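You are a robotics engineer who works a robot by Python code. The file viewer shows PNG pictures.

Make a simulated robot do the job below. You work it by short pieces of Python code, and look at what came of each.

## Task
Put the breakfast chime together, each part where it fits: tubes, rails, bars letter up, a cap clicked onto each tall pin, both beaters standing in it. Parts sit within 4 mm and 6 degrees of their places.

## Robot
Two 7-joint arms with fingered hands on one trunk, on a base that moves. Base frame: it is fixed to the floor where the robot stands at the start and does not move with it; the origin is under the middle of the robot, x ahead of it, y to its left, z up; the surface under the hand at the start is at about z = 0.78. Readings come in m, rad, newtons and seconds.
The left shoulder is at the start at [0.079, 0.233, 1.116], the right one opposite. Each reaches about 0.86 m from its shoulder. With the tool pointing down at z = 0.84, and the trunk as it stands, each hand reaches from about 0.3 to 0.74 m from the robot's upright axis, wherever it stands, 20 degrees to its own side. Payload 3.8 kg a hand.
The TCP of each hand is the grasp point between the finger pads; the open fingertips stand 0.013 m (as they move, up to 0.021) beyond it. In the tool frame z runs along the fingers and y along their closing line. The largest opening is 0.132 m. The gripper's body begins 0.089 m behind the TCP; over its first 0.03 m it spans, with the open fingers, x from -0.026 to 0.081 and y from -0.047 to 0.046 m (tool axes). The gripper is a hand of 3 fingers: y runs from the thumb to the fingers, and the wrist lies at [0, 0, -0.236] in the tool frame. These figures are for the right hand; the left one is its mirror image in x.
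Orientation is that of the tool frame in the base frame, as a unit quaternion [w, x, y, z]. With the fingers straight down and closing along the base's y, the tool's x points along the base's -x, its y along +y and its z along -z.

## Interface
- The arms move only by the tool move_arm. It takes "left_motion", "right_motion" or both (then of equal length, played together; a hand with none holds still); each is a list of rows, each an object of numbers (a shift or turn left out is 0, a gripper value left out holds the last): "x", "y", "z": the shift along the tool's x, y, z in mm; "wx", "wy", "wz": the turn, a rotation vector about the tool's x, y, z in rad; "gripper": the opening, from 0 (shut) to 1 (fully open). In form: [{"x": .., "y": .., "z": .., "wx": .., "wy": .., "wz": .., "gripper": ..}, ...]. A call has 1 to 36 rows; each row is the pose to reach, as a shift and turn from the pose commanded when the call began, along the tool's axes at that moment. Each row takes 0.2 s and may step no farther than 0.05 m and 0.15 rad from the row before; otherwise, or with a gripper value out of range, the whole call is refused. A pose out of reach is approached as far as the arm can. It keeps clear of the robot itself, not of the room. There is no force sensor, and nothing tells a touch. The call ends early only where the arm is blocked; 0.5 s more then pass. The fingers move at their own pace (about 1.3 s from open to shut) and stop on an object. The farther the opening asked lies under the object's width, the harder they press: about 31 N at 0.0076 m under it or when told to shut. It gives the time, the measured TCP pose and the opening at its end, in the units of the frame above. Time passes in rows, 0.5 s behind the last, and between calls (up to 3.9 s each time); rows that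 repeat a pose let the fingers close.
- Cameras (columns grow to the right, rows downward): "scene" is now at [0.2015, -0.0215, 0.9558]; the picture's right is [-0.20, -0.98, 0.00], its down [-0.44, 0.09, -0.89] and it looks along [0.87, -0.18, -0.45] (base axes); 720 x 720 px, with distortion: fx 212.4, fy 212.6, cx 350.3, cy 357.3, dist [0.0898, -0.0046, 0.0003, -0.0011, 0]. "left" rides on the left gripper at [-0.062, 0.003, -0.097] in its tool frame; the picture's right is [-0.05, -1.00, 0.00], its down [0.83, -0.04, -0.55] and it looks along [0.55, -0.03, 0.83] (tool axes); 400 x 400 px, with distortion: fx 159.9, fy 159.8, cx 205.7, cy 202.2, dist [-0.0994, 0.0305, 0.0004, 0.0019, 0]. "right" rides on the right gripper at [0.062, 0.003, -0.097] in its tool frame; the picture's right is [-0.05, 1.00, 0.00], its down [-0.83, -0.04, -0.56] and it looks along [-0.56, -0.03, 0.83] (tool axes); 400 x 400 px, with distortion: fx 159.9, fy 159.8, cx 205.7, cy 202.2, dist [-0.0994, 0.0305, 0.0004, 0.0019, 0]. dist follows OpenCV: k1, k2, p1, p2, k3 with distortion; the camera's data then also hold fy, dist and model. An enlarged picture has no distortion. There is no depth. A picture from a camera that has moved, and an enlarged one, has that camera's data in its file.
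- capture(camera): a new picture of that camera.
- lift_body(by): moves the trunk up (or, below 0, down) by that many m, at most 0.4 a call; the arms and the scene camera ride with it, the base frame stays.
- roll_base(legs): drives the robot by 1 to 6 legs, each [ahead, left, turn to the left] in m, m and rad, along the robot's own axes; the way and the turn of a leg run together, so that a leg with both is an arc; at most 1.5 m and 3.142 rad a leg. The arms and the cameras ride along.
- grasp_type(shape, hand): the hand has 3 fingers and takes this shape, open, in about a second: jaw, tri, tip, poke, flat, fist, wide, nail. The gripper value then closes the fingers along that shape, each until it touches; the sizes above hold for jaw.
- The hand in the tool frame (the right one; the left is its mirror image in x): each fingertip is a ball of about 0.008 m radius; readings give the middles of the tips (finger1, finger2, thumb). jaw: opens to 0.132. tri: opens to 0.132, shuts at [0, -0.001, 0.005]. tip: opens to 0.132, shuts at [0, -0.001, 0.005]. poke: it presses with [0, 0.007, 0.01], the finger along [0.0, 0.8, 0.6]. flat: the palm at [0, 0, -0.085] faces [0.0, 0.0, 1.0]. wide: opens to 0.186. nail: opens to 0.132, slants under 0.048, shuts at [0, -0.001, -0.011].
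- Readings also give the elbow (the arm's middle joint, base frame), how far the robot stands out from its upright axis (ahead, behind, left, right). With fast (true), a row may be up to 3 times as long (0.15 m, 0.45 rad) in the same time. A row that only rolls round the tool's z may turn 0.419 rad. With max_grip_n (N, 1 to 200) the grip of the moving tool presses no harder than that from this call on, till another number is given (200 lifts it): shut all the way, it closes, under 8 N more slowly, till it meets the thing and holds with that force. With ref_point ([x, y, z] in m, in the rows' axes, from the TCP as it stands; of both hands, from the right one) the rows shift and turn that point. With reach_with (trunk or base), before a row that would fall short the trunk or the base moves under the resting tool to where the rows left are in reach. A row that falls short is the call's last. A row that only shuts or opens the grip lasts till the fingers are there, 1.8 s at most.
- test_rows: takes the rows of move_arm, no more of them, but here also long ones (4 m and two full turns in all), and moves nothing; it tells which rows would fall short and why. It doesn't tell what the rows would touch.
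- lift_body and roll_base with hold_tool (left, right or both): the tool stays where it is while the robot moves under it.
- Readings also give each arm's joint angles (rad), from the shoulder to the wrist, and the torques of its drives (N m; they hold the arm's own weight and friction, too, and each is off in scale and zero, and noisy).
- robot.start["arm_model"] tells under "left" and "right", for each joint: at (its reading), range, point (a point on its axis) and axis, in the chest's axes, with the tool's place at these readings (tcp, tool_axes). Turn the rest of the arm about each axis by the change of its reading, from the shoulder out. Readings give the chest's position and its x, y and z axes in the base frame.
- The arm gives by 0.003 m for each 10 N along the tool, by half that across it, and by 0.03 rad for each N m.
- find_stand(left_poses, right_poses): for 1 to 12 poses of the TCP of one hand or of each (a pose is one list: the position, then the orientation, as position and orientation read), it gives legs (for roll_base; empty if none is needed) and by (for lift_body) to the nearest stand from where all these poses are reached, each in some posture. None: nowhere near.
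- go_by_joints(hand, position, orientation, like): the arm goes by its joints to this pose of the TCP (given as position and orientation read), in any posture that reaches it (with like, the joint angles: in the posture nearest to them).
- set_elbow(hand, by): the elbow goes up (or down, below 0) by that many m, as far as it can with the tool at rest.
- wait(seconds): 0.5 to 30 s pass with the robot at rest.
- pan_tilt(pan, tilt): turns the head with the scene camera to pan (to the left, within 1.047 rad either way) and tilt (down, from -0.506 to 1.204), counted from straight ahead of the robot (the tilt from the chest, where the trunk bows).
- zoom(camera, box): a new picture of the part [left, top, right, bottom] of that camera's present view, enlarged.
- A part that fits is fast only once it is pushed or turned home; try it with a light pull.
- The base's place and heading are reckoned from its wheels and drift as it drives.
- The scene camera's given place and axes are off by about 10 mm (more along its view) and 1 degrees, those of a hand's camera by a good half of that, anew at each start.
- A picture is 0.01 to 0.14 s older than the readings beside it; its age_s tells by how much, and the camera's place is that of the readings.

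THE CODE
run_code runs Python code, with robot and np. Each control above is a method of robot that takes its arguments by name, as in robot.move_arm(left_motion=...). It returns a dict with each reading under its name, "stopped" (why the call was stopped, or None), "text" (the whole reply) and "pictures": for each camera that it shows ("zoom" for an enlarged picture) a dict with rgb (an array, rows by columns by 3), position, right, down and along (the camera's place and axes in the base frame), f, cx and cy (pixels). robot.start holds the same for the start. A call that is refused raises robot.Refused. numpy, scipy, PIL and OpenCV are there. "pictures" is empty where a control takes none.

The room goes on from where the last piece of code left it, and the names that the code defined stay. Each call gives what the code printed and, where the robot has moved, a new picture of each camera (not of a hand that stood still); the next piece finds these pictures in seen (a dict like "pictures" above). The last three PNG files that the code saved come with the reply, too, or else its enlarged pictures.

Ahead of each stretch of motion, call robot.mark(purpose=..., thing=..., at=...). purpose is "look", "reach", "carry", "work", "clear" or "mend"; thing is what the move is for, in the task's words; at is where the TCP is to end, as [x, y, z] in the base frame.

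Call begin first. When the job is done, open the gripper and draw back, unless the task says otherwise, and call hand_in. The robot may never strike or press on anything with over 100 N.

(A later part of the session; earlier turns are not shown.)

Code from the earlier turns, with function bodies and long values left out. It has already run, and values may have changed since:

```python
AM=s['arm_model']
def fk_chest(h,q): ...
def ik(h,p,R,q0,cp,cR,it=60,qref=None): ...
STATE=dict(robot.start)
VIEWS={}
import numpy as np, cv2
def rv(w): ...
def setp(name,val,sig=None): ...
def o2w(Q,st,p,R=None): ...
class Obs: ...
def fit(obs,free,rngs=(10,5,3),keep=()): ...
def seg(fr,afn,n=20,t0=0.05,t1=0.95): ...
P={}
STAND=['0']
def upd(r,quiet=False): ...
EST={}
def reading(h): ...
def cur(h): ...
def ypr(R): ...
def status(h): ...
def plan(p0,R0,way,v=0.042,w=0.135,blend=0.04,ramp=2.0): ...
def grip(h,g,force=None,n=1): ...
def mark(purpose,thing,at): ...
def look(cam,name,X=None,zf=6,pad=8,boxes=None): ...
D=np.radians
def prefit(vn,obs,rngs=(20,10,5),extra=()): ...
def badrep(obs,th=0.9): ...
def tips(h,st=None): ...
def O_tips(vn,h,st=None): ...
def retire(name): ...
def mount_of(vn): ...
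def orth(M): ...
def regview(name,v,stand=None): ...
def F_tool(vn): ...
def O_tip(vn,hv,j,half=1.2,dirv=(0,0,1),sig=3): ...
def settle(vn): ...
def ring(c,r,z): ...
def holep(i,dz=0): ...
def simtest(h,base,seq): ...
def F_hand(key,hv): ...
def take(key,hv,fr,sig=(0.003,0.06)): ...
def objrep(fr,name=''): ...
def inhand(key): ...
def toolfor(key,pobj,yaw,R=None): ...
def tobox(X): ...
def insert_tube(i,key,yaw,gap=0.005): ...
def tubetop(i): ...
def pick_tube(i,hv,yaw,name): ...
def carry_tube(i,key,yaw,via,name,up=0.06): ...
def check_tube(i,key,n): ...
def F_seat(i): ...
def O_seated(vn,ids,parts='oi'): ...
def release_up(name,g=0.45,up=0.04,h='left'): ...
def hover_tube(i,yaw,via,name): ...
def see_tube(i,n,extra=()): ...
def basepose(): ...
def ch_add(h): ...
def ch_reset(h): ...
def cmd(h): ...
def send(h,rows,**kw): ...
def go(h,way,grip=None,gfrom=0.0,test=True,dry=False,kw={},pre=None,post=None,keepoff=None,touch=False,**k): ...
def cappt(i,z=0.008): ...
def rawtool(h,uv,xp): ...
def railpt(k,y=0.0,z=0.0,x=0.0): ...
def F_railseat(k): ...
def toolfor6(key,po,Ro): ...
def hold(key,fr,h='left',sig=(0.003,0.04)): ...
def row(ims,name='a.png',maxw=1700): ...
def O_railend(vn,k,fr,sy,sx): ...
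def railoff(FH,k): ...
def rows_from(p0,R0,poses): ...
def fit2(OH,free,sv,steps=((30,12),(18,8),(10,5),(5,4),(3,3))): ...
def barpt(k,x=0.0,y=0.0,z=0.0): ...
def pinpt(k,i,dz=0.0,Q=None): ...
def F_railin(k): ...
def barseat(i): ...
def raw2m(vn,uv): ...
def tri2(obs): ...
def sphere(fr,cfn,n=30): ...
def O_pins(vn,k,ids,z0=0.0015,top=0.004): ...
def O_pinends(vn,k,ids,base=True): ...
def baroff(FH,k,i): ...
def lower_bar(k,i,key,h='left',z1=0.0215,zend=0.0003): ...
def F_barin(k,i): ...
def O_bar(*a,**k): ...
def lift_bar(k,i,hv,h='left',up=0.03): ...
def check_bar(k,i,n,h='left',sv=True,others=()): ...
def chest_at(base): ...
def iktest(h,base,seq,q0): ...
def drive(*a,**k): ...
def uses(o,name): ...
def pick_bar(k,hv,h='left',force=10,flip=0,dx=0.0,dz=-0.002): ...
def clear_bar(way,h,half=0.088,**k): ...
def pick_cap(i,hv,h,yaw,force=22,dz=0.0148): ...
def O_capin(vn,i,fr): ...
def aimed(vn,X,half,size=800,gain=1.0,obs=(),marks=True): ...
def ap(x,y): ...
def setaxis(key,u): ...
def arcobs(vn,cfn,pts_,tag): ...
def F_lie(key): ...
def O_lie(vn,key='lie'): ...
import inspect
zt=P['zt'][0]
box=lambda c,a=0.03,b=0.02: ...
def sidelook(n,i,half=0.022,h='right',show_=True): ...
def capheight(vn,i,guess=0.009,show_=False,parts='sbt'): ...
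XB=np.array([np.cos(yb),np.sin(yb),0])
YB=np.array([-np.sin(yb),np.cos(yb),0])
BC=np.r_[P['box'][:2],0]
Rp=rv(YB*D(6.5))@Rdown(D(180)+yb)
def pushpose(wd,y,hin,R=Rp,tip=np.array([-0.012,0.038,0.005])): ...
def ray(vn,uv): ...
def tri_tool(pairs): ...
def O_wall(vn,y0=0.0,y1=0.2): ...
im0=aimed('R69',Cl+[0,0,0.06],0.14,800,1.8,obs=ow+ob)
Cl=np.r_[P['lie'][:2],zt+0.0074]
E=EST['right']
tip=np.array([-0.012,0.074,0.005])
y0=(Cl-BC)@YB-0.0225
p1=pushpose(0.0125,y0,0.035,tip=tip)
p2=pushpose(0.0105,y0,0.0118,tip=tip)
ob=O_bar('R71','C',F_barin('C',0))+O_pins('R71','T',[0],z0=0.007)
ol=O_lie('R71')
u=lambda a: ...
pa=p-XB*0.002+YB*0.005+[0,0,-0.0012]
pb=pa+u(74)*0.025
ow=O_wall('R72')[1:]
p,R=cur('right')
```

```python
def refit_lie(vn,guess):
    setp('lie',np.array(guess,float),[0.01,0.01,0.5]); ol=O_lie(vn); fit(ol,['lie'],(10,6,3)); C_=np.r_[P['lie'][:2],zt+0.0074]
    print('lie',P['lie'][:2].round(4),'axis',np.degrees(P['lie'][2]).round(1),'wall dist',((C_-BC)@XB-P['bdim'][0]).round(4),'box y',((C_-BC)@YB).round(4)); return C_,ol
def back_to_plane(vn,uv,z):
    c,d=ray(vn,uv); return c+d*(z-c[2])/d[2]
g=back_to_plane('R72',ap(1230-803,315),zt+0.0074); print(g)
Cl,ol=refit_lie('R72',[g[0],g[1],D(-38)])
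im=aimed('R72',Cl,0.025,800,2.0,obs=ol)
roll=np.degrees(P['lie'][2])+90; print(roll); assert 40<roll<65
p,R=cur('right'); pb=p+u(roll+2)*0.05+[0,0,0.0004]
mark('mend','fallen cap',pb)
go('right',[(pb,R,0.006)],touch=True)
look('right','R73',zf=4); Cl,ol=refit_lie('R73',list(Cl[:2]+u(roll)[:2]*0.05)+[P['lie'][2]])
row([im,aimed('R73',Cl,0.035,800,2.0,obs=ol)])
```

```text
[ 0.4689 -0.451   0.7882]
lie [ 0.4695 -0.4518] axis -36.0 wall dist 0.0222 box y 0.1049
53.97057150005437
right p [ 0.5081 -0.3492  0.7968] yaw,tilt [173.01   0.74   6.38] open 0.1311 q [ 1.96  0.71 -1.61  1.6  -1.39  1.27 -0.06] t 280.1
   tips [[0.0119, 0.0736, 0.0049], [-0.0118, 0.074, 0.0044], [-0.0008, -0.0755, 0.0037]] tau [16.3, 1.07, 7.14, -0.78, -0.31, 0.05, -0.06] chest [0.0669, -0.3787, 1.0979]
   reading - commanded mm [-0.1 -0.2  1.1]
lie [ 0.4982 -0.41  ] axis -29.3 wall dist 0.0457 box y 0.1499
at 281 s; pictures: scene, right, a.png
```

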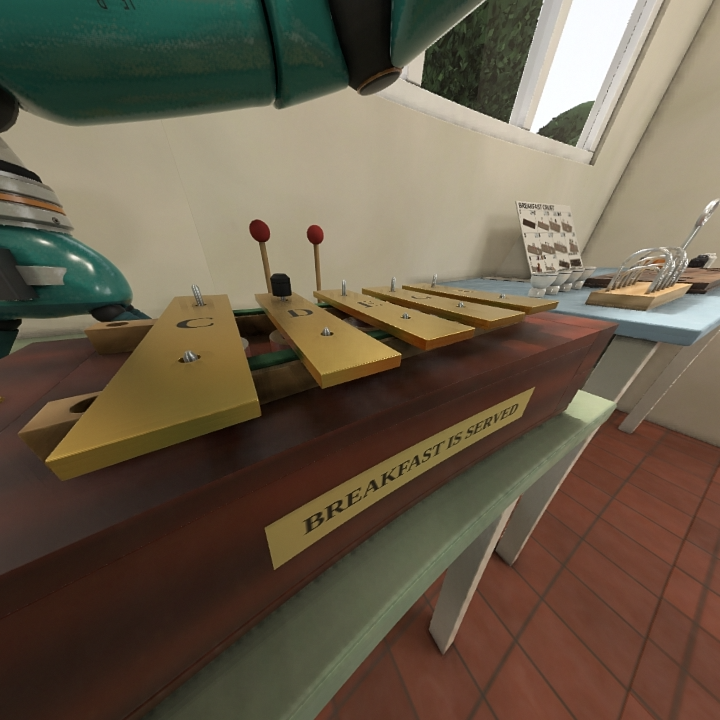

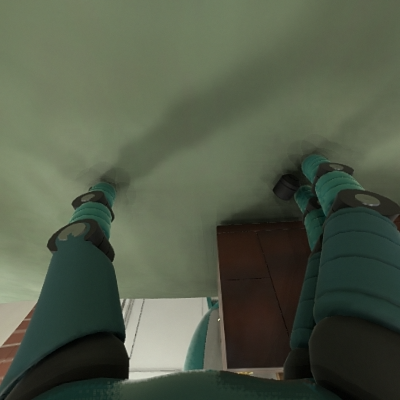

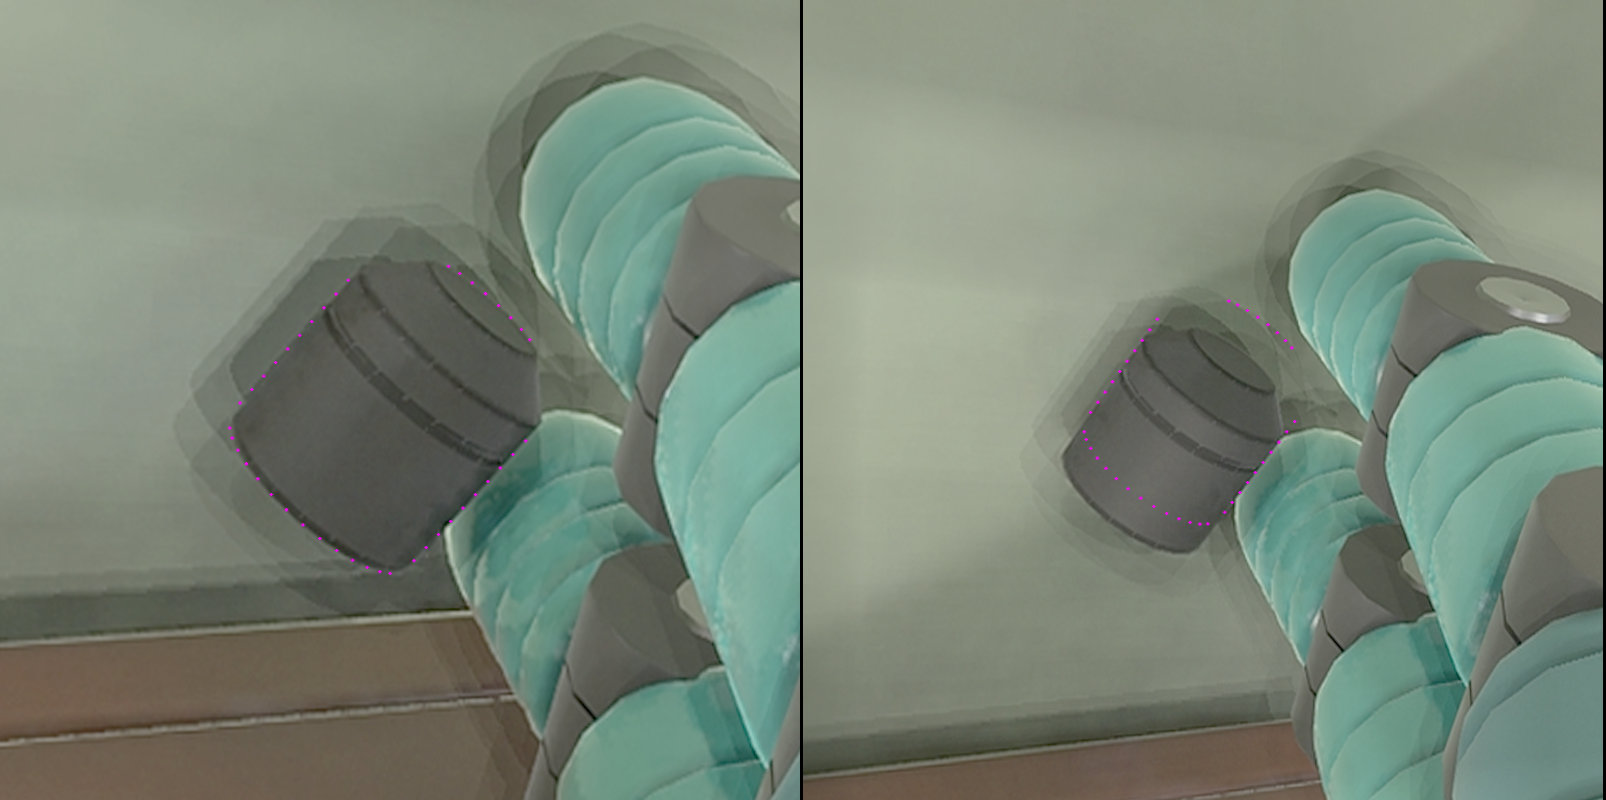

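```python
g=back_to_plane('R73',ap(1172-803,440),zt+0.0074); Cl,ol=refit_lie('R73',[g[0],g[1],D(-29)])
p,R=cur('right'); pb=p+u(67)*0.07
mark('mend','fallen cap',pb)
go('right',[(pb,R,0.007)],touch=True)
look('right','R74',zf=4)
Cg=Cl+u(64)*0.07
row([aimed('R74',Cg,0.04,800,2.0)])
```

```text
lie [ 0.4951 -0.4083] axis -28.4 wall dist 0.0425 box y 0.1512
right p [ 0.5361 -0.2845  0.797 ] yaw,tilt [173.01   0.85   6.38] open 0.1311 q [ 1.98  0.49 -1.58  1.28 -1.35  1.32 -0.16] t 283.4
   tips [[0.0119, 0.0736, 0.0049], [-0.0118, 0.074, 0.0044], [-0.0008, -0.0755, 0.0037]] tau [17.83, 1.3, 6.65, -0.83, -0.32, -0.01, -0.05] chest [0.0669, -0.3787, 1.098]
   reading - commanded mm [0.5 0.1 1.3]
at 284 s; pictures: scene, right, a.png
```

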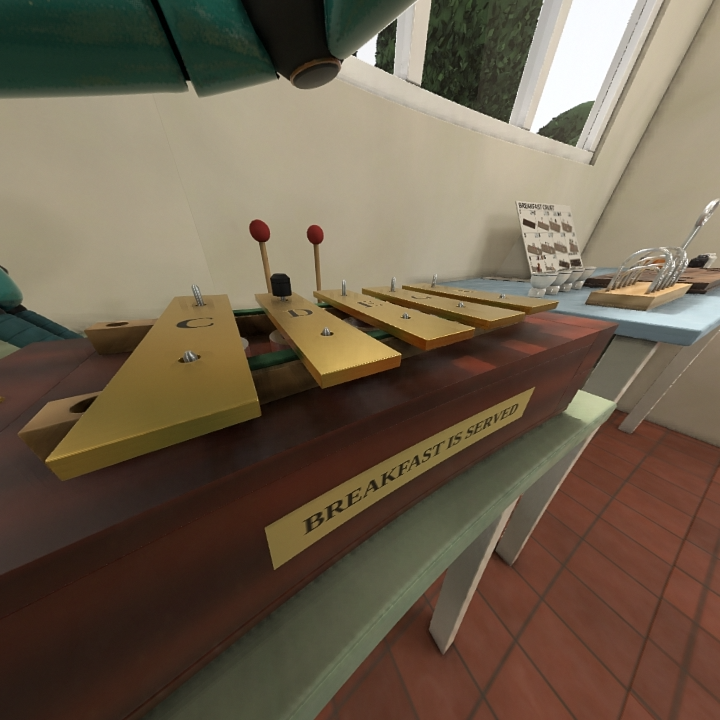

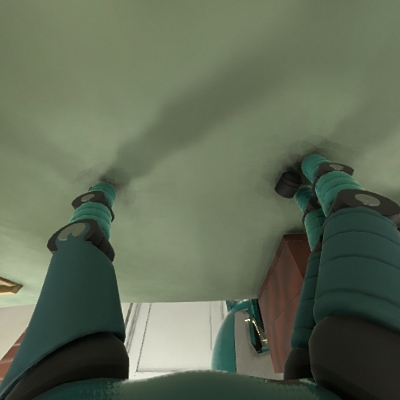

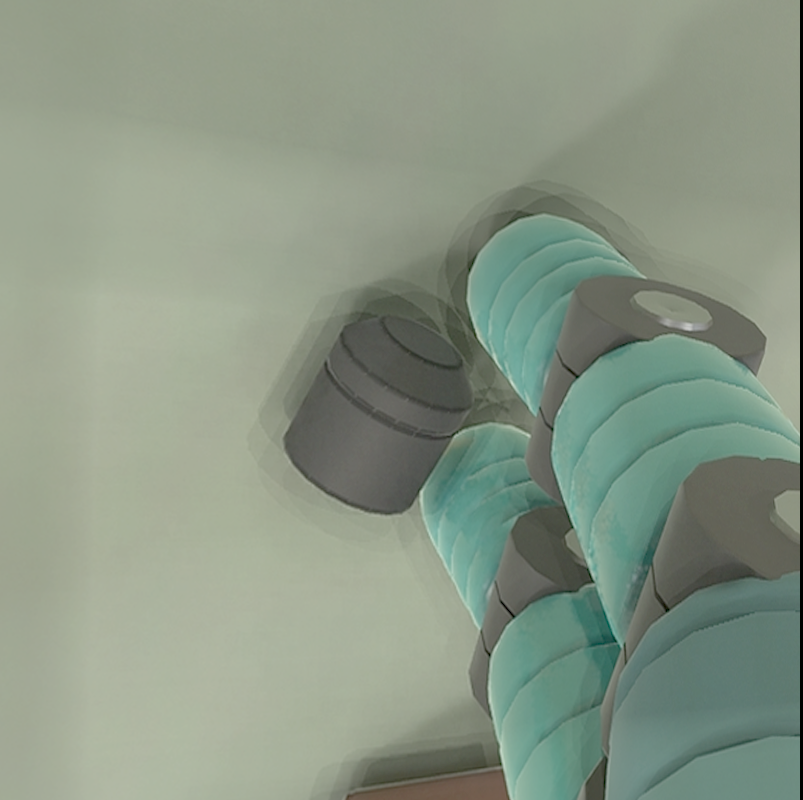

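```python
g=back_to_plane('R74',ap(378,412),zt+0.0074); Cl,ol=refit_lie('R74',[g[0],g[1],D(-24)]); im=aimed('R74',Cl,0.025,600,2.0,obs=ol)
look('scene','S74',boxes=[(400,150,720,560)],zf=3)
row([aimed('S74',np.array([0.35,-1.2,0.72]),0.55,1000,1.3),im])
print([(k,v['cam'],v['stand'],v['rgb'].shape) for k,v in VIEWS.items() if v['cam']=='scene'][:60])
```

```text
lie [ 0.5253 -0.3438] axis -21.4 wall dist 0.0647 box y 0.2189
[('S0', 'scene', '0', (2588, 3759, 3)), ('S1', 'scene', '0', (698, 805, 3)), ('S2', 'scene', '0', (713, 713, 3)), ('S3', 'scene', '0', (1045, 3143, 3)), ('S4', 'scene', '0', (1037, 934, 3)), ('S5', 'scene', 'A', (1924, 2306, 3)), ('S6', 'scene', 'A', (1937, 1619, 3)), ('S7', 'scene', 'A', (698, 901, 3)), ('S8', 'scene', 'A', (1374, 1656, 3)), ('S10', 'scene', 'A', (1084, 1284, 3)), ('S12', 'scene', 'A', (931, 1124, 3)), ('S14', 'scene', 'A', (876, 918, 3)), ('S16', 'scene', 'A', (981, 2228, 3)), ('S17', 'scene', 'A', (981, 2223, 3)), ('S18', 'scene', 'A', (936, 1789, 3)), ('S20', 'scene', 'A', (820, 2406, 3)), ('S21', 'scene', 'A', (820, 2406, 3)), ('S22', 'scene', 'A', (817, 2022, 3)), ('S26', 'scene', 'A', (713, 1298, 3)), ('S27', 'scene', 'A', (711, 1003, 3)), ('S30', 'scene', 'A', (710, 1290, 3)), ('S32', 'scene', 'B', (891, 2060, 3)), ('S35', 'scene', 'B', (710, 1227, 3)), ('S39', 'scene', 'B', (704, 1179, 3)), ('S45', 'scene', 'B', (701, 992, 3)), ('S48', 'scene', 'B', (686, 719, 3)), ('S49', 'scene', 'B', (887, 748, 3)), ('S50', 'scene', 'B', (1112, 1071, 3)), ('S56', 'scene', 'B', (887, 1627, 3)), ('S57', 'scene', 'B', (699, 820, 3)), ('S58', 'scene', 'B', (699, 820, 3)), ('S59', 'scene', 'B', (699, 820, 3)), ('S60', 'scene', 'B', (699, 820, 3)), ('S61', 'scene', 'B', (699, 820, 3)), ('S62', 'scene', 'B', (699, 820, 3)), ('S63', 'scene', 'B',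 (699, 816, 3)), ('S64', 'scene', 'B', (699, 810, 3)), ('S65', 'scene', 'B', (699, 815, 3)), ('S66', 'scene', 'B', (699, 816, 3)), ('S67', 'scene', 'B', (699, 815, 3)), ('S68', 'scene', 'B', (660, 717, 3)), ('S69', 'scene', 'B', (810, 734, 3)), ('S74', 'scene', 'B', (1206, 859, 3))]
at 284 s; pictures: a.png
```

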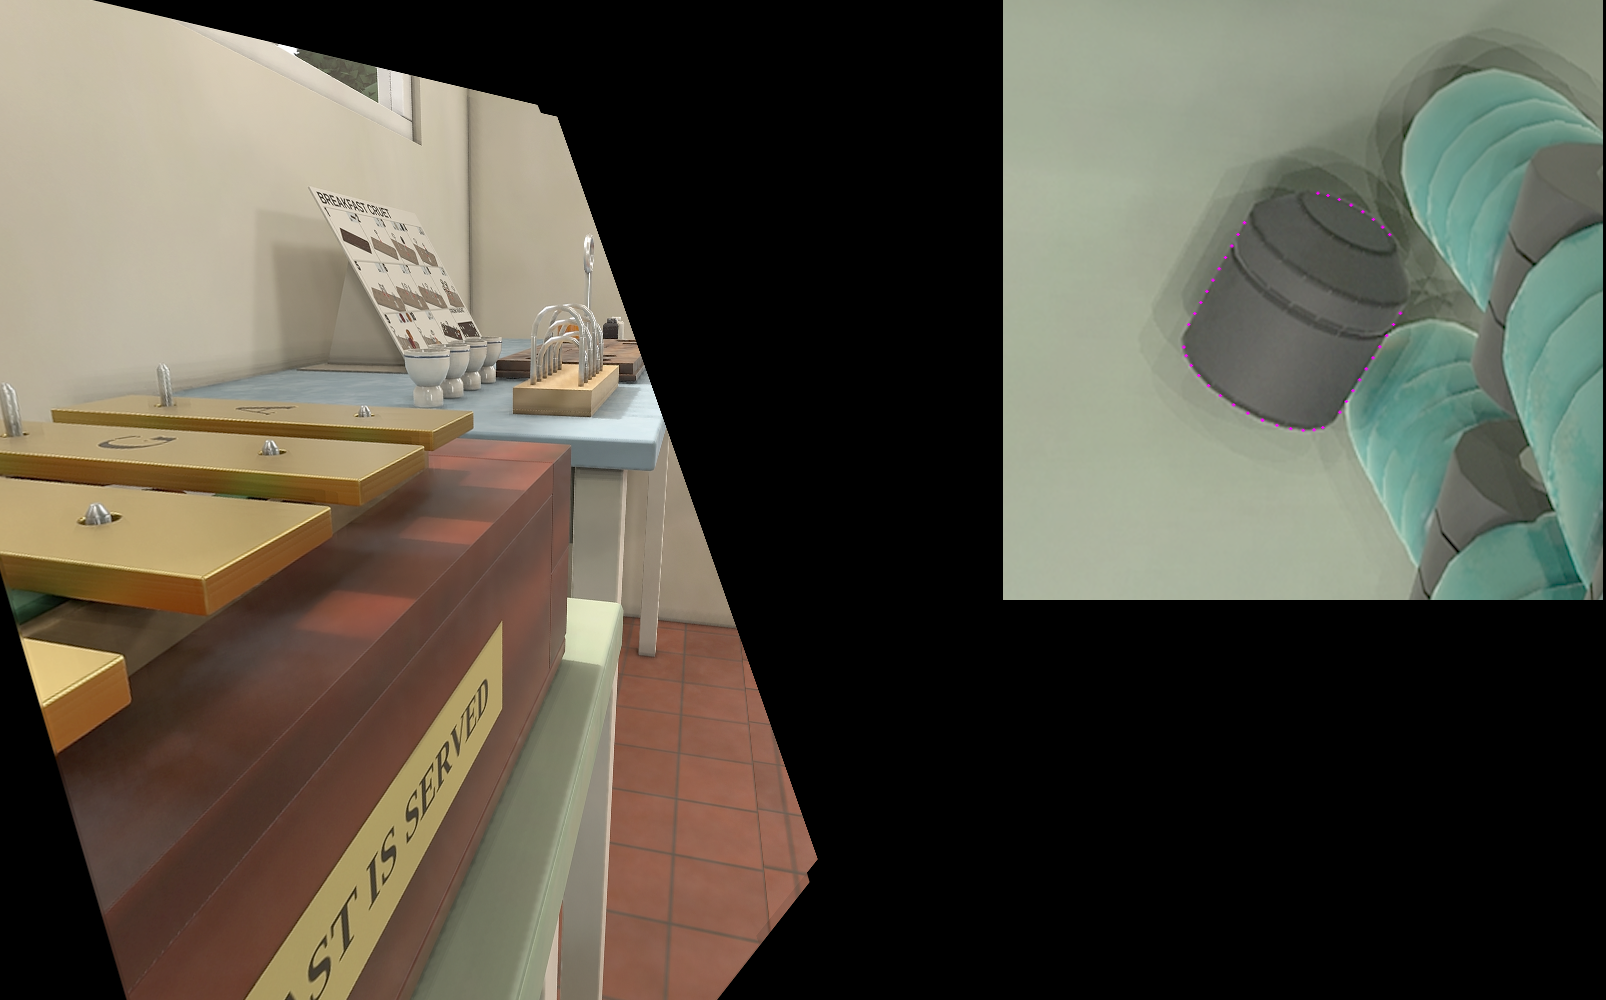

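```python
look('scene','S75',boxes=[(400,240,720,690)],zf=2)
im=aimed('S75',np.array([0.25,-0.95,0.45]),0.55,1000,1.3); row([im])
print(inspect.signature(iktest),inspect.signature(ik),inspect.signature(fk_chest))
am=robot.start['arm_model']['right']
print({k:(v if k in('tcp','tool_axes') else None) for k,v in am.items()} if isinstance(am,dict) else am)
print(am)
```

```text
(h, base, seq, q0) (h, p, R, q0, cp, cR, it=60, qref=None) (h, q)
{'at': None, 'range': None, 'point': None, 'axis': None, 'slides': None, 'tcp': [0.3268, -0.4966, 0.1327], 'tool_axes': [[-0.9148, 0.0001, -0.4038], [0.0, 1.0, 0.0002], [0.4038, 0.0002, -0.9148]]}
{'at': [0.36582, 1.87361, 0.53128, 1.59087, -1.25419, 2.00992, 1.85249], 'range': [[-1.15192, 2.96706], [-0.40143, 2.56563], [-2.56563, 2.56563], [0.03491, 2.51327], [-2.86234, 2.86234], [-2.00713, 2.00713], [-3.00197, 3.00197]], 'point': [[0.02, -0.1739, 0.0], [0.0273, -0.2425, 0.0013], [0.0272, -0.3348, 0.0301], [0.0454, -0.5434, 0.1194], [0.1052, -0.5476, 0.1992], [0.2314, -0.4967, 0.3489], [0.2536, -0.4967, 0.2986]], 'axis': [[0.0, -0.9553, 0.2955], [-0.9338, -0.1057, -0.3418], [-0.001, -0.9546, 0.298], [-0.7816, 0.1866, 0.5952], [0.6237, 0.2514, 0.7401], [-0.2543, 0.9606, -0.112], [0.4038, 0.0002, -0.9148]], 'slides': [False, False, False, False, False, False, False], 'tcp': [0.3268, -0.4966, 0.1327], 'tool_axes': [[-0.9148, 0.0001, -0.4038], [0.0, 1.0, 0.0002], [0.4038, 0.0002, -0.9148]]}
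at 284 s; pictures: a.png
```

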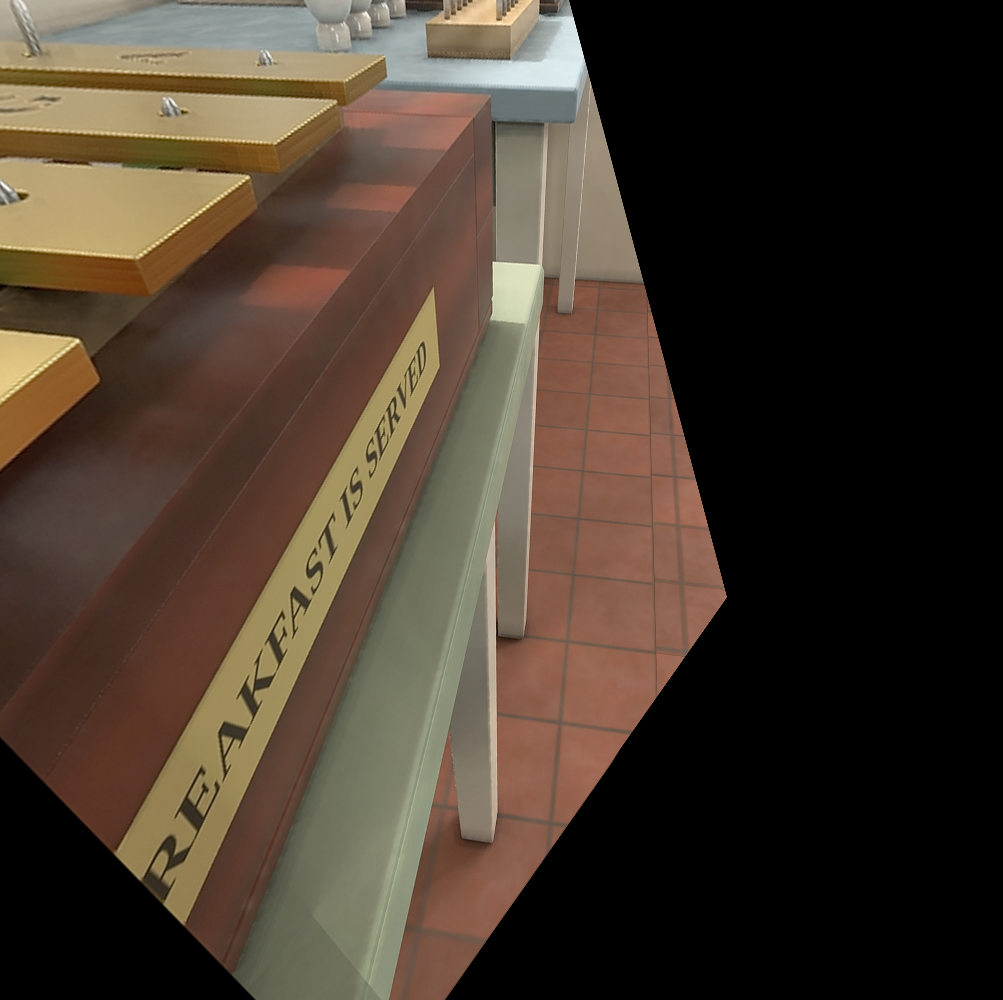

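```python
f=back_to_plane('S75',ap(524,638),0.0); print('blue foot',f); print('green foot',back_to_plane('S75',ap(492,842),0.0),'green corner',back_to_plane('S75',ap(542,266),zt))
c,d=ray('S75',ap(577,86))
for yy in(f[1]+0.02,f[1]+0.05): print('blue corner',(c+d*(yy-c[1])/d[1]).round(3))
zb=(c+d*(f[1]+0.04-c[1])/d[1])[2]
for nm,uv in dict(block=(510,58),blockL=(428,56),cup=(335,52)).items(): print(nm,back_to_plane('S75',ap(*uv),zb).round(3))
```

```text
blue foot [ 0.2162 -1.081   0.    ]
green foot [ 0.2493 -0.7506  0.    ] green corner [ 0.2169 -0.8019  0.7808]
blue corner [ 0.193 -1.061  0.821]
blue corner [ 0.194 -1.031  0.826]
block [ 0.252 -1.151  0.824]
blockL [ 0.33  -1.157  0.824]
cup [ 0.421 -1.171  0.824]
at 284 s; pictures: none, as the robot has not moved
```

```python
def Rside(alpha,rho,beta=0.0):
    "right hand: tool along azimuth alpha (pitched down by beta), the cap's axis (cos rho, sin rho, 0) of the tool pointing up"
    z=np.array([np.cos(D(beta))*np.cos(D(alpha)),np.cos(D(beta))*np.sin(D(alpha)),-np.sin(D(beta))]); y=u(alpha-90); x=np.cross(y,z)
    return np.array([x,y,z]).T@rv([0,0,-D(rho)])
Rs=Rside(100,20,6); print(Rs.round(2), Rs@np.array([np.cos(D(20)),np.sin(D(20)),0]))
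p,R=reading('right'); q0=np.array(STATE['right_joint angles'])
print(STATE.keys())
pin4=np.array(pinpt('T',4,P['pinT'][2])); print(pin4)
Rpick=Rside(-21.4,20,90); print(ypr(Rpick))
def trow(h,way,**k):
    pc,Rc=cmd(h); poses,uu=plan(pc,Rc,way,**k); rows=rows_from(pc,Rc,poses); return len(rows),robot.test_rows(**{h+'_motion':rows[:36]})['text'][:400]
for al in(83,95,105,115):
    way=[(np.r_[Cl[:2],0.96],Rpick),(np.array([0.44,-0.52,1.0]),Rside(40,20,70)),(pin4+[0,0,0.05],Rside(al-5,20,20)),(pin4+[0,0,0.01],Rside(al,20,6))]
    print(al,trow('right',way,v=0.045,w=0.14))
```

```text
[[-0.35  0.92 -0.17]
 [ 0.04  0.2   0.98]
 [ 0.93  0.34 -0.1 ]] [-0.0182  0.1029  0.9945]
dict_keys(['stopped', 'text', 'clock', 'left_position', 'left_orientation', 'left_opening', 'left_shape', 'left_fingertips', 'left_joint angles', 'left_joint torques', 'left_elbow', 'right_position', 'right_orientation', 'right_opening', 'right_shape', 'right_fingertips', 'right_joint angles', 'right_joint torques', 'right_elbow', 'trunk travel left (down, up)', 'robot x, y, heading', 'stands out', 'chest position', 'chest axes', 'head pan, tilt', 'pictures', 'arm_model', "left joints allow a turn about the tool's z of", "right joints allow a turn about the tool's z of"])
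[ 0.3737 -0.6593  0.9196]
[178.6  -0.   -0. ]
83 (24, 'every row is in reach\nright fingertips at the last pose, as now bent (base frame): [[0.441, -0.654, 0.966], [0.449, -0.657, 0.944], [0.304, -0.645, 0.904]]')
95 (25, 'right hand would fall short: row 21, 22, 23, 24, 25 (row 21: joint 2, 7 at its end (1 is at the shoulder); short by 0.014 m and 0.122 rad; another posture of the arm reaches the last pose; with reach_with the robot looks for a place from which the rows are in reach)\nright fingertips at the last pose, as now bent (base frame): [[0.439, -0.64, 0.966], [0.448, -0.642, 0.944], [0.304, -0.66, 0.904]]')
105 (26, 'right hand would fall short: row 22, 23, 24, 25, 26 (row 22: joint 2, 7 at its end (1 is at the shoulder); short by 0.015 m and 0.14 rad; another posture of the arm reaches the last pose; with reach_with the robot looks for a place from which the rows are in reach)\nright fingertips at the last pose, as now bent (base frame): [[0.436, -0.629, 0.966], [0.444, -0.629, 0.944], [0.306, -0.672, 0.904]]')
115 (27, 'right hand would fall short: row 22, 23, 24, 25, 26, 27 (row 22: joint 1, 7 at its end (1 is at the shoulder); short by 0.011 m and 0.105 rad; another posture of the arm reaches the last pose; with reach_with the robot looks for a place from which the rows are in reach)\nright fingertips at the last pose, as now bent (base frame): [[0.43, -0.619, 0.966], [0.439, -0.618, 0.944], [0.31, -0.684, 0.904')
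at 284 s; pictures: scene
```

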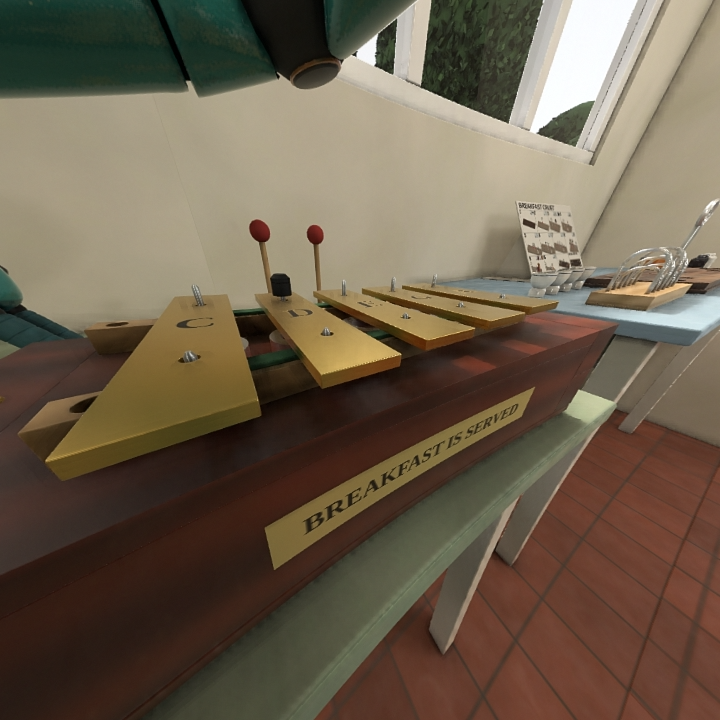

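```python
print(STATE['chest axes'],STATE['chest position'])
cp=np.array(STATE['chest position']); cR=np.array(STATE['chest axes']); cR=cR.T if abs(cR[2,2])>0 else cR
cpw,cRw=o2w(P,STAND[0],cp,cR)
pp,RR_,pts,axs=fk_chest('right',q0); print(cpw+cRw@pp,reading('right')[0])
def jpath(h,way,q,every=3,**k):
    pc,Rc=cmd(h); poses,uu=plan(pc,Rc,way,**k); out=[]
    for j,(p_,R_) in enumerate(poses):
        q,e,el=ik(h,p_,R_,q,cpw,cRw); 
        if j%every==0 or j==len(poses)-1:
            pts=fk_chest(h,q)[2]; print(j,p_.round(3),q.round(2),round(e,4),'elbow',el.round(2),'wrist',(cpw+cRw@pts[5]).round(2))
    return q
al=90
way=[(np.r_[Cl[:2],0.96],Rpick),(np.array([0.44,-0.52,1.0]),Rside(40,20,70)),(pin4+[0,0,0.05],Rside(al-5,20,20)),(pin4+[0,0,0.01],Rside(al,20,6))]
q=jpath('right',way,q0,v=0.045,w=0.14)
print('--- postures at the end')
rng=np.random.default_rng(0); lo,hi=np.array(AM['right']['range']).T
for al in(83,100):
    S=[]
    for t in range(150):
        q,e,el=ik('right',pin4+[0,0,0.005],Rside(al,20,6),lo+(hi-lo)*rng.random(7),cpw,cRw,it=80)
        if e<1e-3: S.append(np.r_[el,q])
    S=np.array(S); S=S[np.argsort(S[:,2])]
    print(al); print(S[::max(1,len(S)//14)].round(2))
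```

```text
[[0.9044, 0.1214, -0.4091], [-0.133, 0.9911, 0.0], [0.4054, 0.0544, 0.9125]] [0.0669, -0.3787, 1.098]
[ 0.5362 -0.2845  0.7964] [ 0.5361 -0.2845  0.797 ]
0 [ 0.535 -0.288  0.806] [ 1.99  0.52 -1.57  1.31 -1.35  1.33 -0.15] 0.0 elbow [ 0.46 -0.57  1.11] wrist [ 0.56 -0.29  1.04]
3 [ 0.528 -0.33   0.922] [ 2.16  0.73 -1.5   1.56 -1.29  1.45 -0.12] 0.0 elbow [ 0.46 -0.62  1.19] wrist [ 0.53 -0.33  1.16]
6 [ 0.502 -0.392  0.971] [ 2.22  0.98 -1.44  1.9  -1.34  1.47 -0.31] 0.0 elbow [ 0.44 -0.69  1.22] wrist [ 0.48 -0.4   1.21]
9 [ 0.47  -0.457  0.986] [ 2.19  1.28 -1.37  2.24 -1.4   1.41 -0.65] 0.0 elbow [ 0.39 -0.78  1.22] wrist [ 0.42 -0.48  1.22]
12 [ 0.439 -0.522  0.996] [ 2.13  1.67 -1.29  2.48 -1.36  1.27 -1.17] 0.0 elbow [ 0.31 -0.87  1.21] wrist [ 0.38 -0.58  1.22]
15 [ 0.415 -0.573  0.988] [ 1.89  2.23 -1.36  2.49 -1.05  0.77 -2.09] 0.0392 elbow [ 0.14 -0.92  1.21] wrist [ 0.36 -0.72  1.18]
18 [ 0.391 -0.623  0.977] [ 2.44  2.53 -2.1   2.36 -0.74  1.   -2.98] 0.0001 elbow [ 0.06 -0.92  1.1 ] wrist [ 0.34 -0.82  1.1 ]
21 [ 0.374 -0.659  0.951] [ 2.9   2.55 -2.43  2.06 -0.75  1.46 -2.98] 0.1129 elbow [ 0.11 -0.92  1.04] wrist [ 0.4  -0.86  1.08]
23 [ 0.374 -0.659  0.93 ] [ 2.95  2.55 -2.54  1.96 -0.72  1.51 -2.98] 0.1548 elbow [ 0.12 -0.92  1.03] wrist [ 0.42 -0.87  1.05]
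--- postures at the end
83
[[ 0.14 -0.75  0.79  0.33  0.36  0.99  2.03  2.1  -1.99  0.32]
 [ 0.14 -0.75  0.79  0.33  0.36  0.99  2.03  2.1  -1.99  0.32]
 [ 0.14 -0.75  0.79  0.33  0.36  0.99  2.03  2.1  -1.99  0.32]
 [ 0.14 -0.75  0.79  0.33  0.36  0.99  2.03 -1.04  1.99 -2.82]
 [ 0.14 -0.75  0.79  0.33  0.36  0.99  2.03 -1.04  1.99 -2.82]
 [ 0.1  -0.78  0.81  0.2   0.46  0.88  2.02 -0.98  1.83 -2.93]
 [ 0.07 -0.83  0.85  0.02  0.63  0.74  2.01  2.28 -1.62  0.05]
 [ 0.05 -0.88  0.91 -0.16  0.84  0.62  2.01 -0.69  1.41  2.98]
 [ 0.05 -0.93  1.01 -0.37  1.13  0.51  1.99 -0.41  1.22  2.66]
 [ 0.08 -0.94  1.09 -0.59  1.39  0.47  1.98 -0.11  1.14  2.33]
 [ 0.15 -0.93  1.17  1.98  2.16 -2.43  2.01  0.18  1.2   1.93]
 [ 0.18 -0.92  1.2   1.32  2.08 -1.88  2.04  0.36  1.24  1.76]
 [ 0.19 -0.91  1.21  1.05  2.07 -1.63  2.04  0.41  1.26  1.72]
 [ 0.22 -0.9   1.22  0.34  2.1  -1.    2.03 -2.59 -1.32 -1.53]
 [ 0.34 -0.8   1.23 -0.64  2.55 -0.48  1.98  0.95  1.72  1.19]
 [ 0.3  -0.84  1.24 -0.45  2.37 -0.49  1.99 -2.31 -1.55 -1.81]]
100
[[ 0.15 -0.81  0.83  0.31  0.6   0.73  1.84  2.27 -1.99  0.16]
 [ 0.15 -0.81  0.83  0.31  0.6   0.73  1.84  2.27 -1.99  0.16]
 [ 0.15 -0.81  0.83  0.31  0.6   0.73  1.84  2.27 -1.99  0.16]
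 [ 0.15 -0.81  0.83  0.31  0.6   0.73  1.84  2.27 -1.99  0.16]
 [ 0.14 -0.84  0.85  0.21  0.72  0.64  1.84  2.34 -1.86  0.04]
 [ 0.12 -0.89  0.91  0.07  0.92  0.5   1.83 -0.67  1.69  2.98]
 [ 0.12 -0.9   0.93  0.02  1.01  0.45  1.83 -0.6   1.63  2.9 ]
 [ 0.12 -0.92  0.97 -0.06  1.15  0.38  1.82 -0.49  1.55  2.76]
 [ 0.12 -0.93  1.   -0.11  1.24  0.33  1.82  2.72 -1.5  -0.47]
 [ 0.13 -0.94  1.04 -0.18  1.37  0.27  1.82  2.84 -1.45 -0.61]
 [ 0.2  -0.93  1.15 -0.45  1.82  0.14  1.8   0.13  1.41  2.04]
 [ 0.22 -0.92  1.17  2.13  1.95 -2.55  1.84  0.11  1.42  1.94]
 [ 0.22 -0.92  1.17  1.9   1.95 -2.32  1.85  0.12  1.42  1.93]
 [ 0.22 -0.92  1.18  1.23  1.94 -1.65  1.87  0.17  1.42  1.92]
 [ 0.22 -0.92  1.18  1.06  1.94 -1.48  1.87  0.18  1.42  1.92]
 [ 0.22 -0.91  1.18  0.57  1.95 -0.99  1.86  0.22  1.43  1.91]
 [ 0.22 -0.91  1.18  0.29  1.95 -0.71  1.84  0.23  1.43  1.9 ]
 [ 0.27 -0.87  1.21 -0.49  2.19 -0.15  1.79  0.46  1.52  1.65]]
at 284 s; pictures: none, as the robot has not moved
```

```python
def RsideL(alpha,rho,beta=0.0):
    "left hand: the cap's axis (-cos rho, sin rho, 0) of the tool pointing up"
    z=np.array([np.cos(D(beta))*np.cos(D(alpha)),np.cos(D(beta))*np.sin(D(alpha)),-np.sin(D(beta))]); y=u(alpha+90); x=np.cross(y,z)
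    return np.array([x,y,z]).T@rv([0,0,D(rho)])
print(RsideL(-100,20,0)@np.array([-np.cos(D(20)),np.sin(D(20)),0]), ypr(RsideL(-21.4,20,90)))
pin0=np.array(pinpt('T',0,P['pinT'][2])); ql=np.array(STATE['left_joint angles'])
for al in(-100,-115):
    way=[(np.r_[Cl[:2],0.83],RsideL(-21.4,20,90)),(np.r_[Cl[:2],0.785],RsideL(-21.4,20,90)),(np.r_[Cl[:2]+[0,0.0],0.93],RsideL(-35,20,75)),(pin0+[0.01,0.03,0.05],RsideL(al+10,20,20)),(pin0+[0,0,0.005],RsideL(al,20,6))]
    print(al); jpath('left',way,ql,v=0.045,w=0.14); print(trow('left',way,v=0.048,w=0.145))
print('right, other way round')
qa=np.array([2.2,0.9,-1.45,1.8,-1.32,1.47,-0.15]); qb=ik('right',pin4+[0,0,0.05],Rside(100,20,10),[1.9,1.95,-2.3,1.85,0.12,1.42,1.93],cpw,cRw)[0]
for t in np.linspace(0,1,7):
    pp,RR_,pts,axs=fk_chest('right',qa+(qb-qa)*t); R_=cRw@RR_; print((cpw+cRw@pp).round(3),'z',R_[:,2].round(2),'cam',R_[:,0].round(2))
```

```text
[-0.  0.  1.] [-41.4  -0.   -0. ]
-100
0 [0.567 0.026 0.832] [ 1.79  1.25 -1.47  1.38 -1.43  1.36 -1.21] 0.0 elbow [0.29 0.11 1.13] wrist [0.57 0.03 1.07]
3 [ 0.553 -0.095  0.831] [ 1.84  1.13 -1.47  1.59 -1.48  1.36 -1.09] 0.0 elbow [0.32 0.08 1.13] wrist [ 0.55 -0.09  1.07]
6 [ 0.539 -0.226  0.831] [ 1.91  0.88 -1.47  1.64 -1.52  1.38 -1.03] 0.0 elbow [0.37 0.01 1.12] wrist [ 0.54 -0.23  1.07]
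9 [ 0.525 -0.344  0.805] [ 1.93  0.57 -1.49  1.52 -1.56  1.37 -1.07] 0.0 elbow [ 0.4  -0.08  1.1 ] wrist [ 0.53 -0.34  1.04]
12 [ 0.52  -0.347  0.918] [ 2.06  0.78 -1.37  1.82 -1.59  1.33 -1.14] 0.0 elbow [ 0.38 -0.03  1.16] wrist [ 0.47 -0.31  1.15]
15 [ 0.495 -0.363  0.942] [ 1.93  0.96 -1.26  2.06 -1.65  1.05 -1.33] 0.0 elbow [0.35 0.03 1.14] wrist [ 0.43 -0.26  1.14]
18 [ 0.462 -0.383  0.954] [ 1.74  1.08 -1.17  2.18 -1.62  0.73 -1.68] 0.0 elbow [0.32 0.07 1.11] wrist [ 0.41 -0.21  1.11]
21 [ 0.434 -0.402  0.962] [ 1.49  1.07 -1.05  2.15 -1.27  0.54 -2.38] 0.0 elbow [0.3  0.09 1.05] wrist [ 0.42 -0.19  1.06]
24 [ 0.412 -0.435  0.93 ] [ 1.08  0.71 -0.74  1.93 -1.05  0.82 -2.98] 0.0001 elbow [0.27 0.03 0.9 ] wrist [ 0.45 -0.2   0.96]
25 [ 0.411 -0.438  0.925] [ 1.    0.61 -0.64  1.89 -1.12  0.93 -2.98] 0.0001 elbow [0.26 0.01 0.87] wrist [ 0.45 -0.21  0.95]
(25, 'left hand would fall short: row 7, 8, 9, 10, 11, 12, 13, 14, 15, 16, 17, 18, 19, 20, 21, 22, 23, 24, 25 (row 7: the arm would meet the other arm; short by 0.029 m and 0.052 rad; another posture of the arm reaches the last pose; with reach_with the robot looks for a place from which the rows are in reach)\nleft fingertips at the last pose, as now bent (base frame): [[0.428, -0.444, 0.943], [0.437, -')
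-115
0 [0.567 0.026 0.832] [ 1.79  1.25 -1.47  1.38 -1.43  1.36 -1.21] 0.0 elbow [0.29 0.11 1.13] wrist [0.57 0.03 1.07]
3 [ 0.553 -0.097  0.831] [ 1.84  1.13 -1.47  1.59 -1.48  1.36 -1.09] 0.0 elbow [0.32 0.08 1.13] wrist [ 0.55 -0.1   1.07]
6 [ 0.538 -0.23   0.831] [ 1.91  0.87 -1.47  1.64 -1.52  1.38 -1.03] 0.0 elbow [0.37 0.01 1.12] wrist [ 0.54 -0.23  1.07]
9 [ 0.525 -0.344  0.8  ] [ 1.93  0.57 -1.5   1.51 -1.56  1.36 -1.07] 0.0 elbow [ 0.4  -0.08  1.1 ] wrist [ 0.53 -0.34  1.04]
12 [ 0.517 -0.349  0.923] [ 2.06  0.79 -1.37  1.84 -1.59  1.32 -1.14] 0.0 elbow [ 0.38 -0.03  1.16] wrist [ 0.47 -0.31  1.15]
15 [ 0.496 -0.362  0.941] [ 1.92  0.96 -1.24  2.   -1.57  1.06 -1.46] 0.0 elbow [0.35 0.03 1.14] wrist [ 0.45 -0.25  1.14]
18 [ 0.468 -0.38   0.952] [ 1.72  1.04 -1.12  2.06 -1.4   0.84 -1.93] 0.0 elbow [0.33 0.07 1.1 ] wrist [ 0.44 -0.21  1.12]
21 [ 0.44  -0.397  0.961] [ 1.49  0.98 -0.95  1.99 -1.08  0.82 -2.57] 0.0 elbow [0.32 0.07 1.03] wrist [ 0.46 -0.19  1.07]
24 [ 0.416 -0.424  0.945] [ 1.18  0.63 -0.65  1.77 -1.02  1.15 -2.98] 0.0001 elbow [0.3  0.   0.91] wrist [ 0.5  -0.21  1.  ]
26 [ 0.411 -0.438  0.925] [ 0.99  0.21 -0.29  1.63 -1.31  1.57 -2.98] 0.0032 elbow [ 0.26 -0.1   0.83] wrist [ 0.51 -0.23  0.95]
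(26, 'left hand would fall short: row 7, 8, 9, 10, 11, 12, 13, 14, 15, 16, 17, 18, 19, 20, 21, 22, 23, 24, 25, 26 (row 7: the arm would meet the other arm; short by 0.032 m and 0.07 rad; the last pose is in reach with the trunk moved by -0.05 m; with reach_with the robot looks for a place from which the rows are in reach)\nleft fingertips at the last pose, as now bent (base frame): [[0.425, -0.447, 0.943')
right, other way round
[ 0.509 -0.37   0.96 ] z [ 0.05  0.02 -1.  ] cam [1.   0.07 0.05]
[ 0.493 -0.454  0.935] z [-0.19  0.02 -0.98] cam [ 0.83 -0.53 -0.17]
[ 0.462 -0.521  0.923] z [-0.41  0.13 -0.9 ] cam [ 0.29 -0.92 -0.26]
[ 0.427 -0.569  0.923] z [-0.55  0.33 -0.77] cam [-0.37 -0.92 -0.13]
[ 0.398 -0.602  0.933] z [-0.57  0.58 -0.59] cam [-0.79 -0.57  0.21]
[ 0.38  -0.629  0.95 ] z [-0.43  0.82 -0.38] cam [-0.78 -0.13  0.62]
[ 0.374 -0.659  0.97 ] z [-0.17  0.97 -0.17] cam [-0.37  0.1   0.93]
at 284 s; pictures: scene
```

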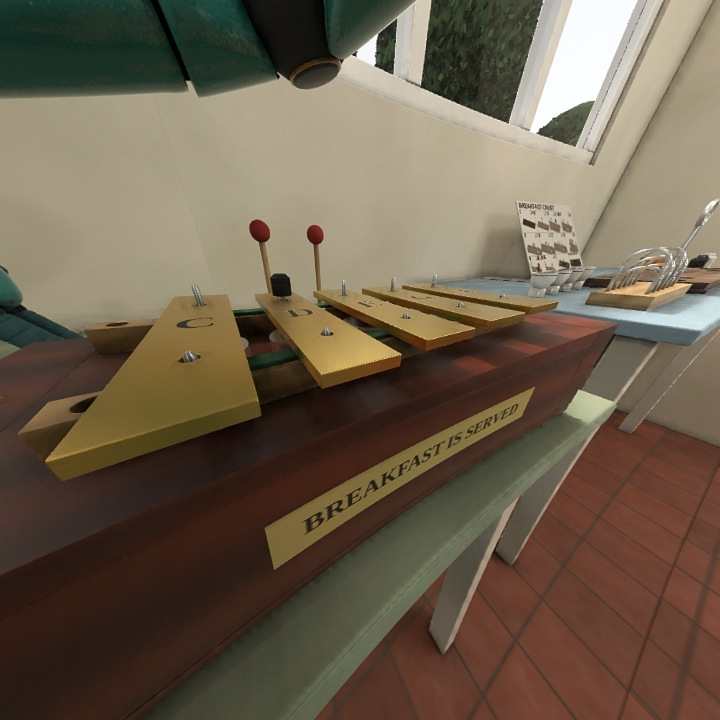

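```python
RHO=18; caz=np.degrees(P['lie'][2]); cax=u(caz)
Rpick=Rside(caz,RHO,90)@rv([-0.025,0,0]); print(ypr(Rpick))
PIN=np.array([-0.006,-0.0005,0.0045])   # pinch point in the tool
for t in([-0.012,0.0137,0.005],[0.012,0.0137,0.005],[0,-0.0147,0.004]): print((Rpick@(np.array(t)-PIN)*1000).round(1), ((Rpick@(np.array(t)-PIN))@cax*1000).round(1))
pm=np.r_[Cl[:2]+cax[:2]*0.0013,zt+0.0083]; pg=pm-Rpick@PIN; print(pg)
p,R=cur('right'); pc_,Rc_=cmd('right')
way=[(p+R[:,1]*0.008+[0,0,0.012],R,0.012),(pg+[0,0,0.014],Rpick,0.012)]
poses,uu=plan(pc_,Rc_,[(np.array(a[0])+pc_-p,Rc_@R.T@a[1])+tuple(a[2:]) for a in way],blend=0.006); rows=rows_from(pc_,Rc_,poses)
for r_,x in zip(rows,uu): r_['gripper']=float(np.interp(x,[0,1.05,2],[1,1,0.03/0.132]))
rows.append(dict(rows[-1]))
for r_ in rows: print({k:round(v,2) for k,v in r_.items()}, 'finger y',round(r_['y']+8+66*r_['gripper'],1))
print(robot.test_rows(right_motion=rows)['text'][:60])
```

```text
[176.5618  -1.4298   0.0859]
[ -6.8 -13.8  -0.1] -1.3
[ 17.1 -15.3  -0.1] 21.5
[ 6.8 13.8  0.1] 1.3
[ 0.5325 -0.345   0.7937]
{'x': -0.26, 'y': 1.53, 'z': -2.28, 'wx': 0.0, 'wy': 0.0, 'wz': 0.0, 'gripper': 1.0} finger y 75.5
{'x': -1.01, 'y': 6.31, 'z': -8.95, 'wx': 0.0, 'wy': 0.0, 'wz': 0.0, 'gripper': 1.0} finger y 80.3
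{'x': -0.73, 'y': 16.56, 'z': -11.79, 'wx': -0.0, 'wy': 0.02, 'wz': -0.01, 'gripper': 0.91} finger y 84.5
{'x': 0.11, 'y': 27.54, 'z': -11.62, 'wx': -0.01, 'wy': 0.04, 'wz': -0.02, 'gripper': 0.74} finger y 84.2
{'x': 0.94, 'y': 38.53, 'z': -11.45, 'wx': -0.02, 'wy': 0.07, 'wz': -0.04, 'gripper': 0.57} finger y 84.0
{'x': 1.77, 'y': 49.51, 'z': -11.28, 'wx': -0.02, 'wy': 0.09, 'wz': -0.05, 'gripper': 0.4} finger y 83.7
{'x': 2.4, 'y': 57.75, 'z': -11.15, 'wx': -0.03, 'wy': 0.11, 'wz': -0.06, 'gripper': 0.27} finger y 83.6
{'x': 2.61, 'y': 60.49, 'z': -11.11, 'wx': -0.03, 'wy': 0.11, 'wz': -0.06, 'gripper': 0.23} finger y 83.5
{'x': 2.61, 'y': 60.49, 'z': -11.11, 'wx': -0.03, 'wy': 0.11, 'wz': -0.06, 'gripper': 0.23} finger y 83.5
every row is in reach
right fingertips at the last pose, as
at 284 s; pictures: scene
```

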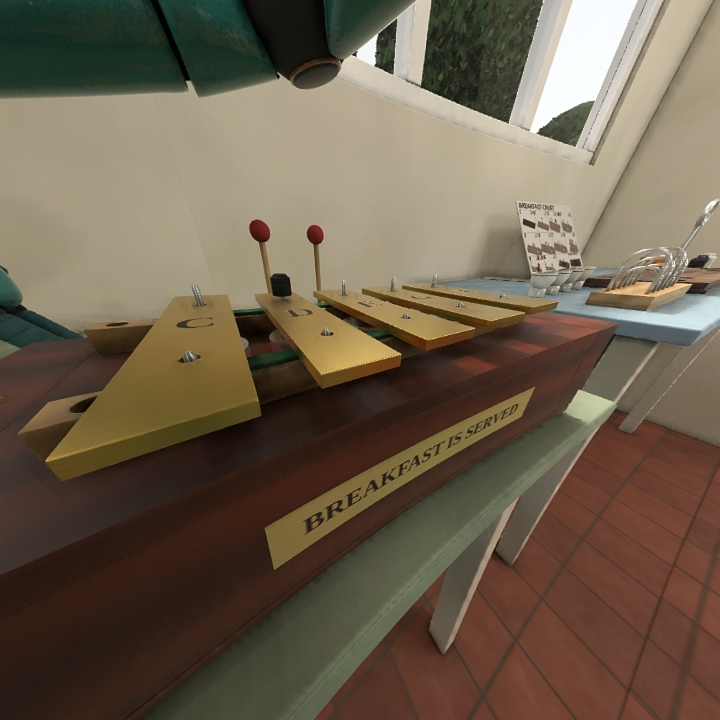

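```python
gs=[1.0]+[r_['gripper'] for r_ in rows[:-1]]
for r_,g_ in zip(rows,gs): r_['gripper']=g_
mark('mend','fallen cap',pg)
send('right',rows,max_grip_n=4)
look('right','R76',X=[box(Cl,0.04,0.025)])
old=Cl.copy(); Cl,ol=refit_lie('R76',list(P['lie']))
ot=O_tips('R76','right')
row([aimed('R76',Cl+[0,0,0.005],0.035,900,2.0,obs=ol+ot)])
```

```text
right p [ 0.5325 -0.346   0.8063] yaw,tilt [176.46  -1.49  -0.07] open 0.0316 q [ 2.03  0.69 -1.65  1.58 -1.46  1.27 -0.07] t 287.0
   tips [[0.0122, 0.0213, 0.0052], [-0.0114, 0.0227, 0.0052], [0.0001, -0.0238, 0.0035]] tau [16.32, 1.27, 7.06, -0.56, -0.36, 0.08, -0.06] chest [0.0668, -0.3773, 1.0958]
lie [ 0.5259 -0.3435] axis -21.6 wall dist 0.0653 box y 0.2193
at 287 s; pictures: scene, right, a.png
```

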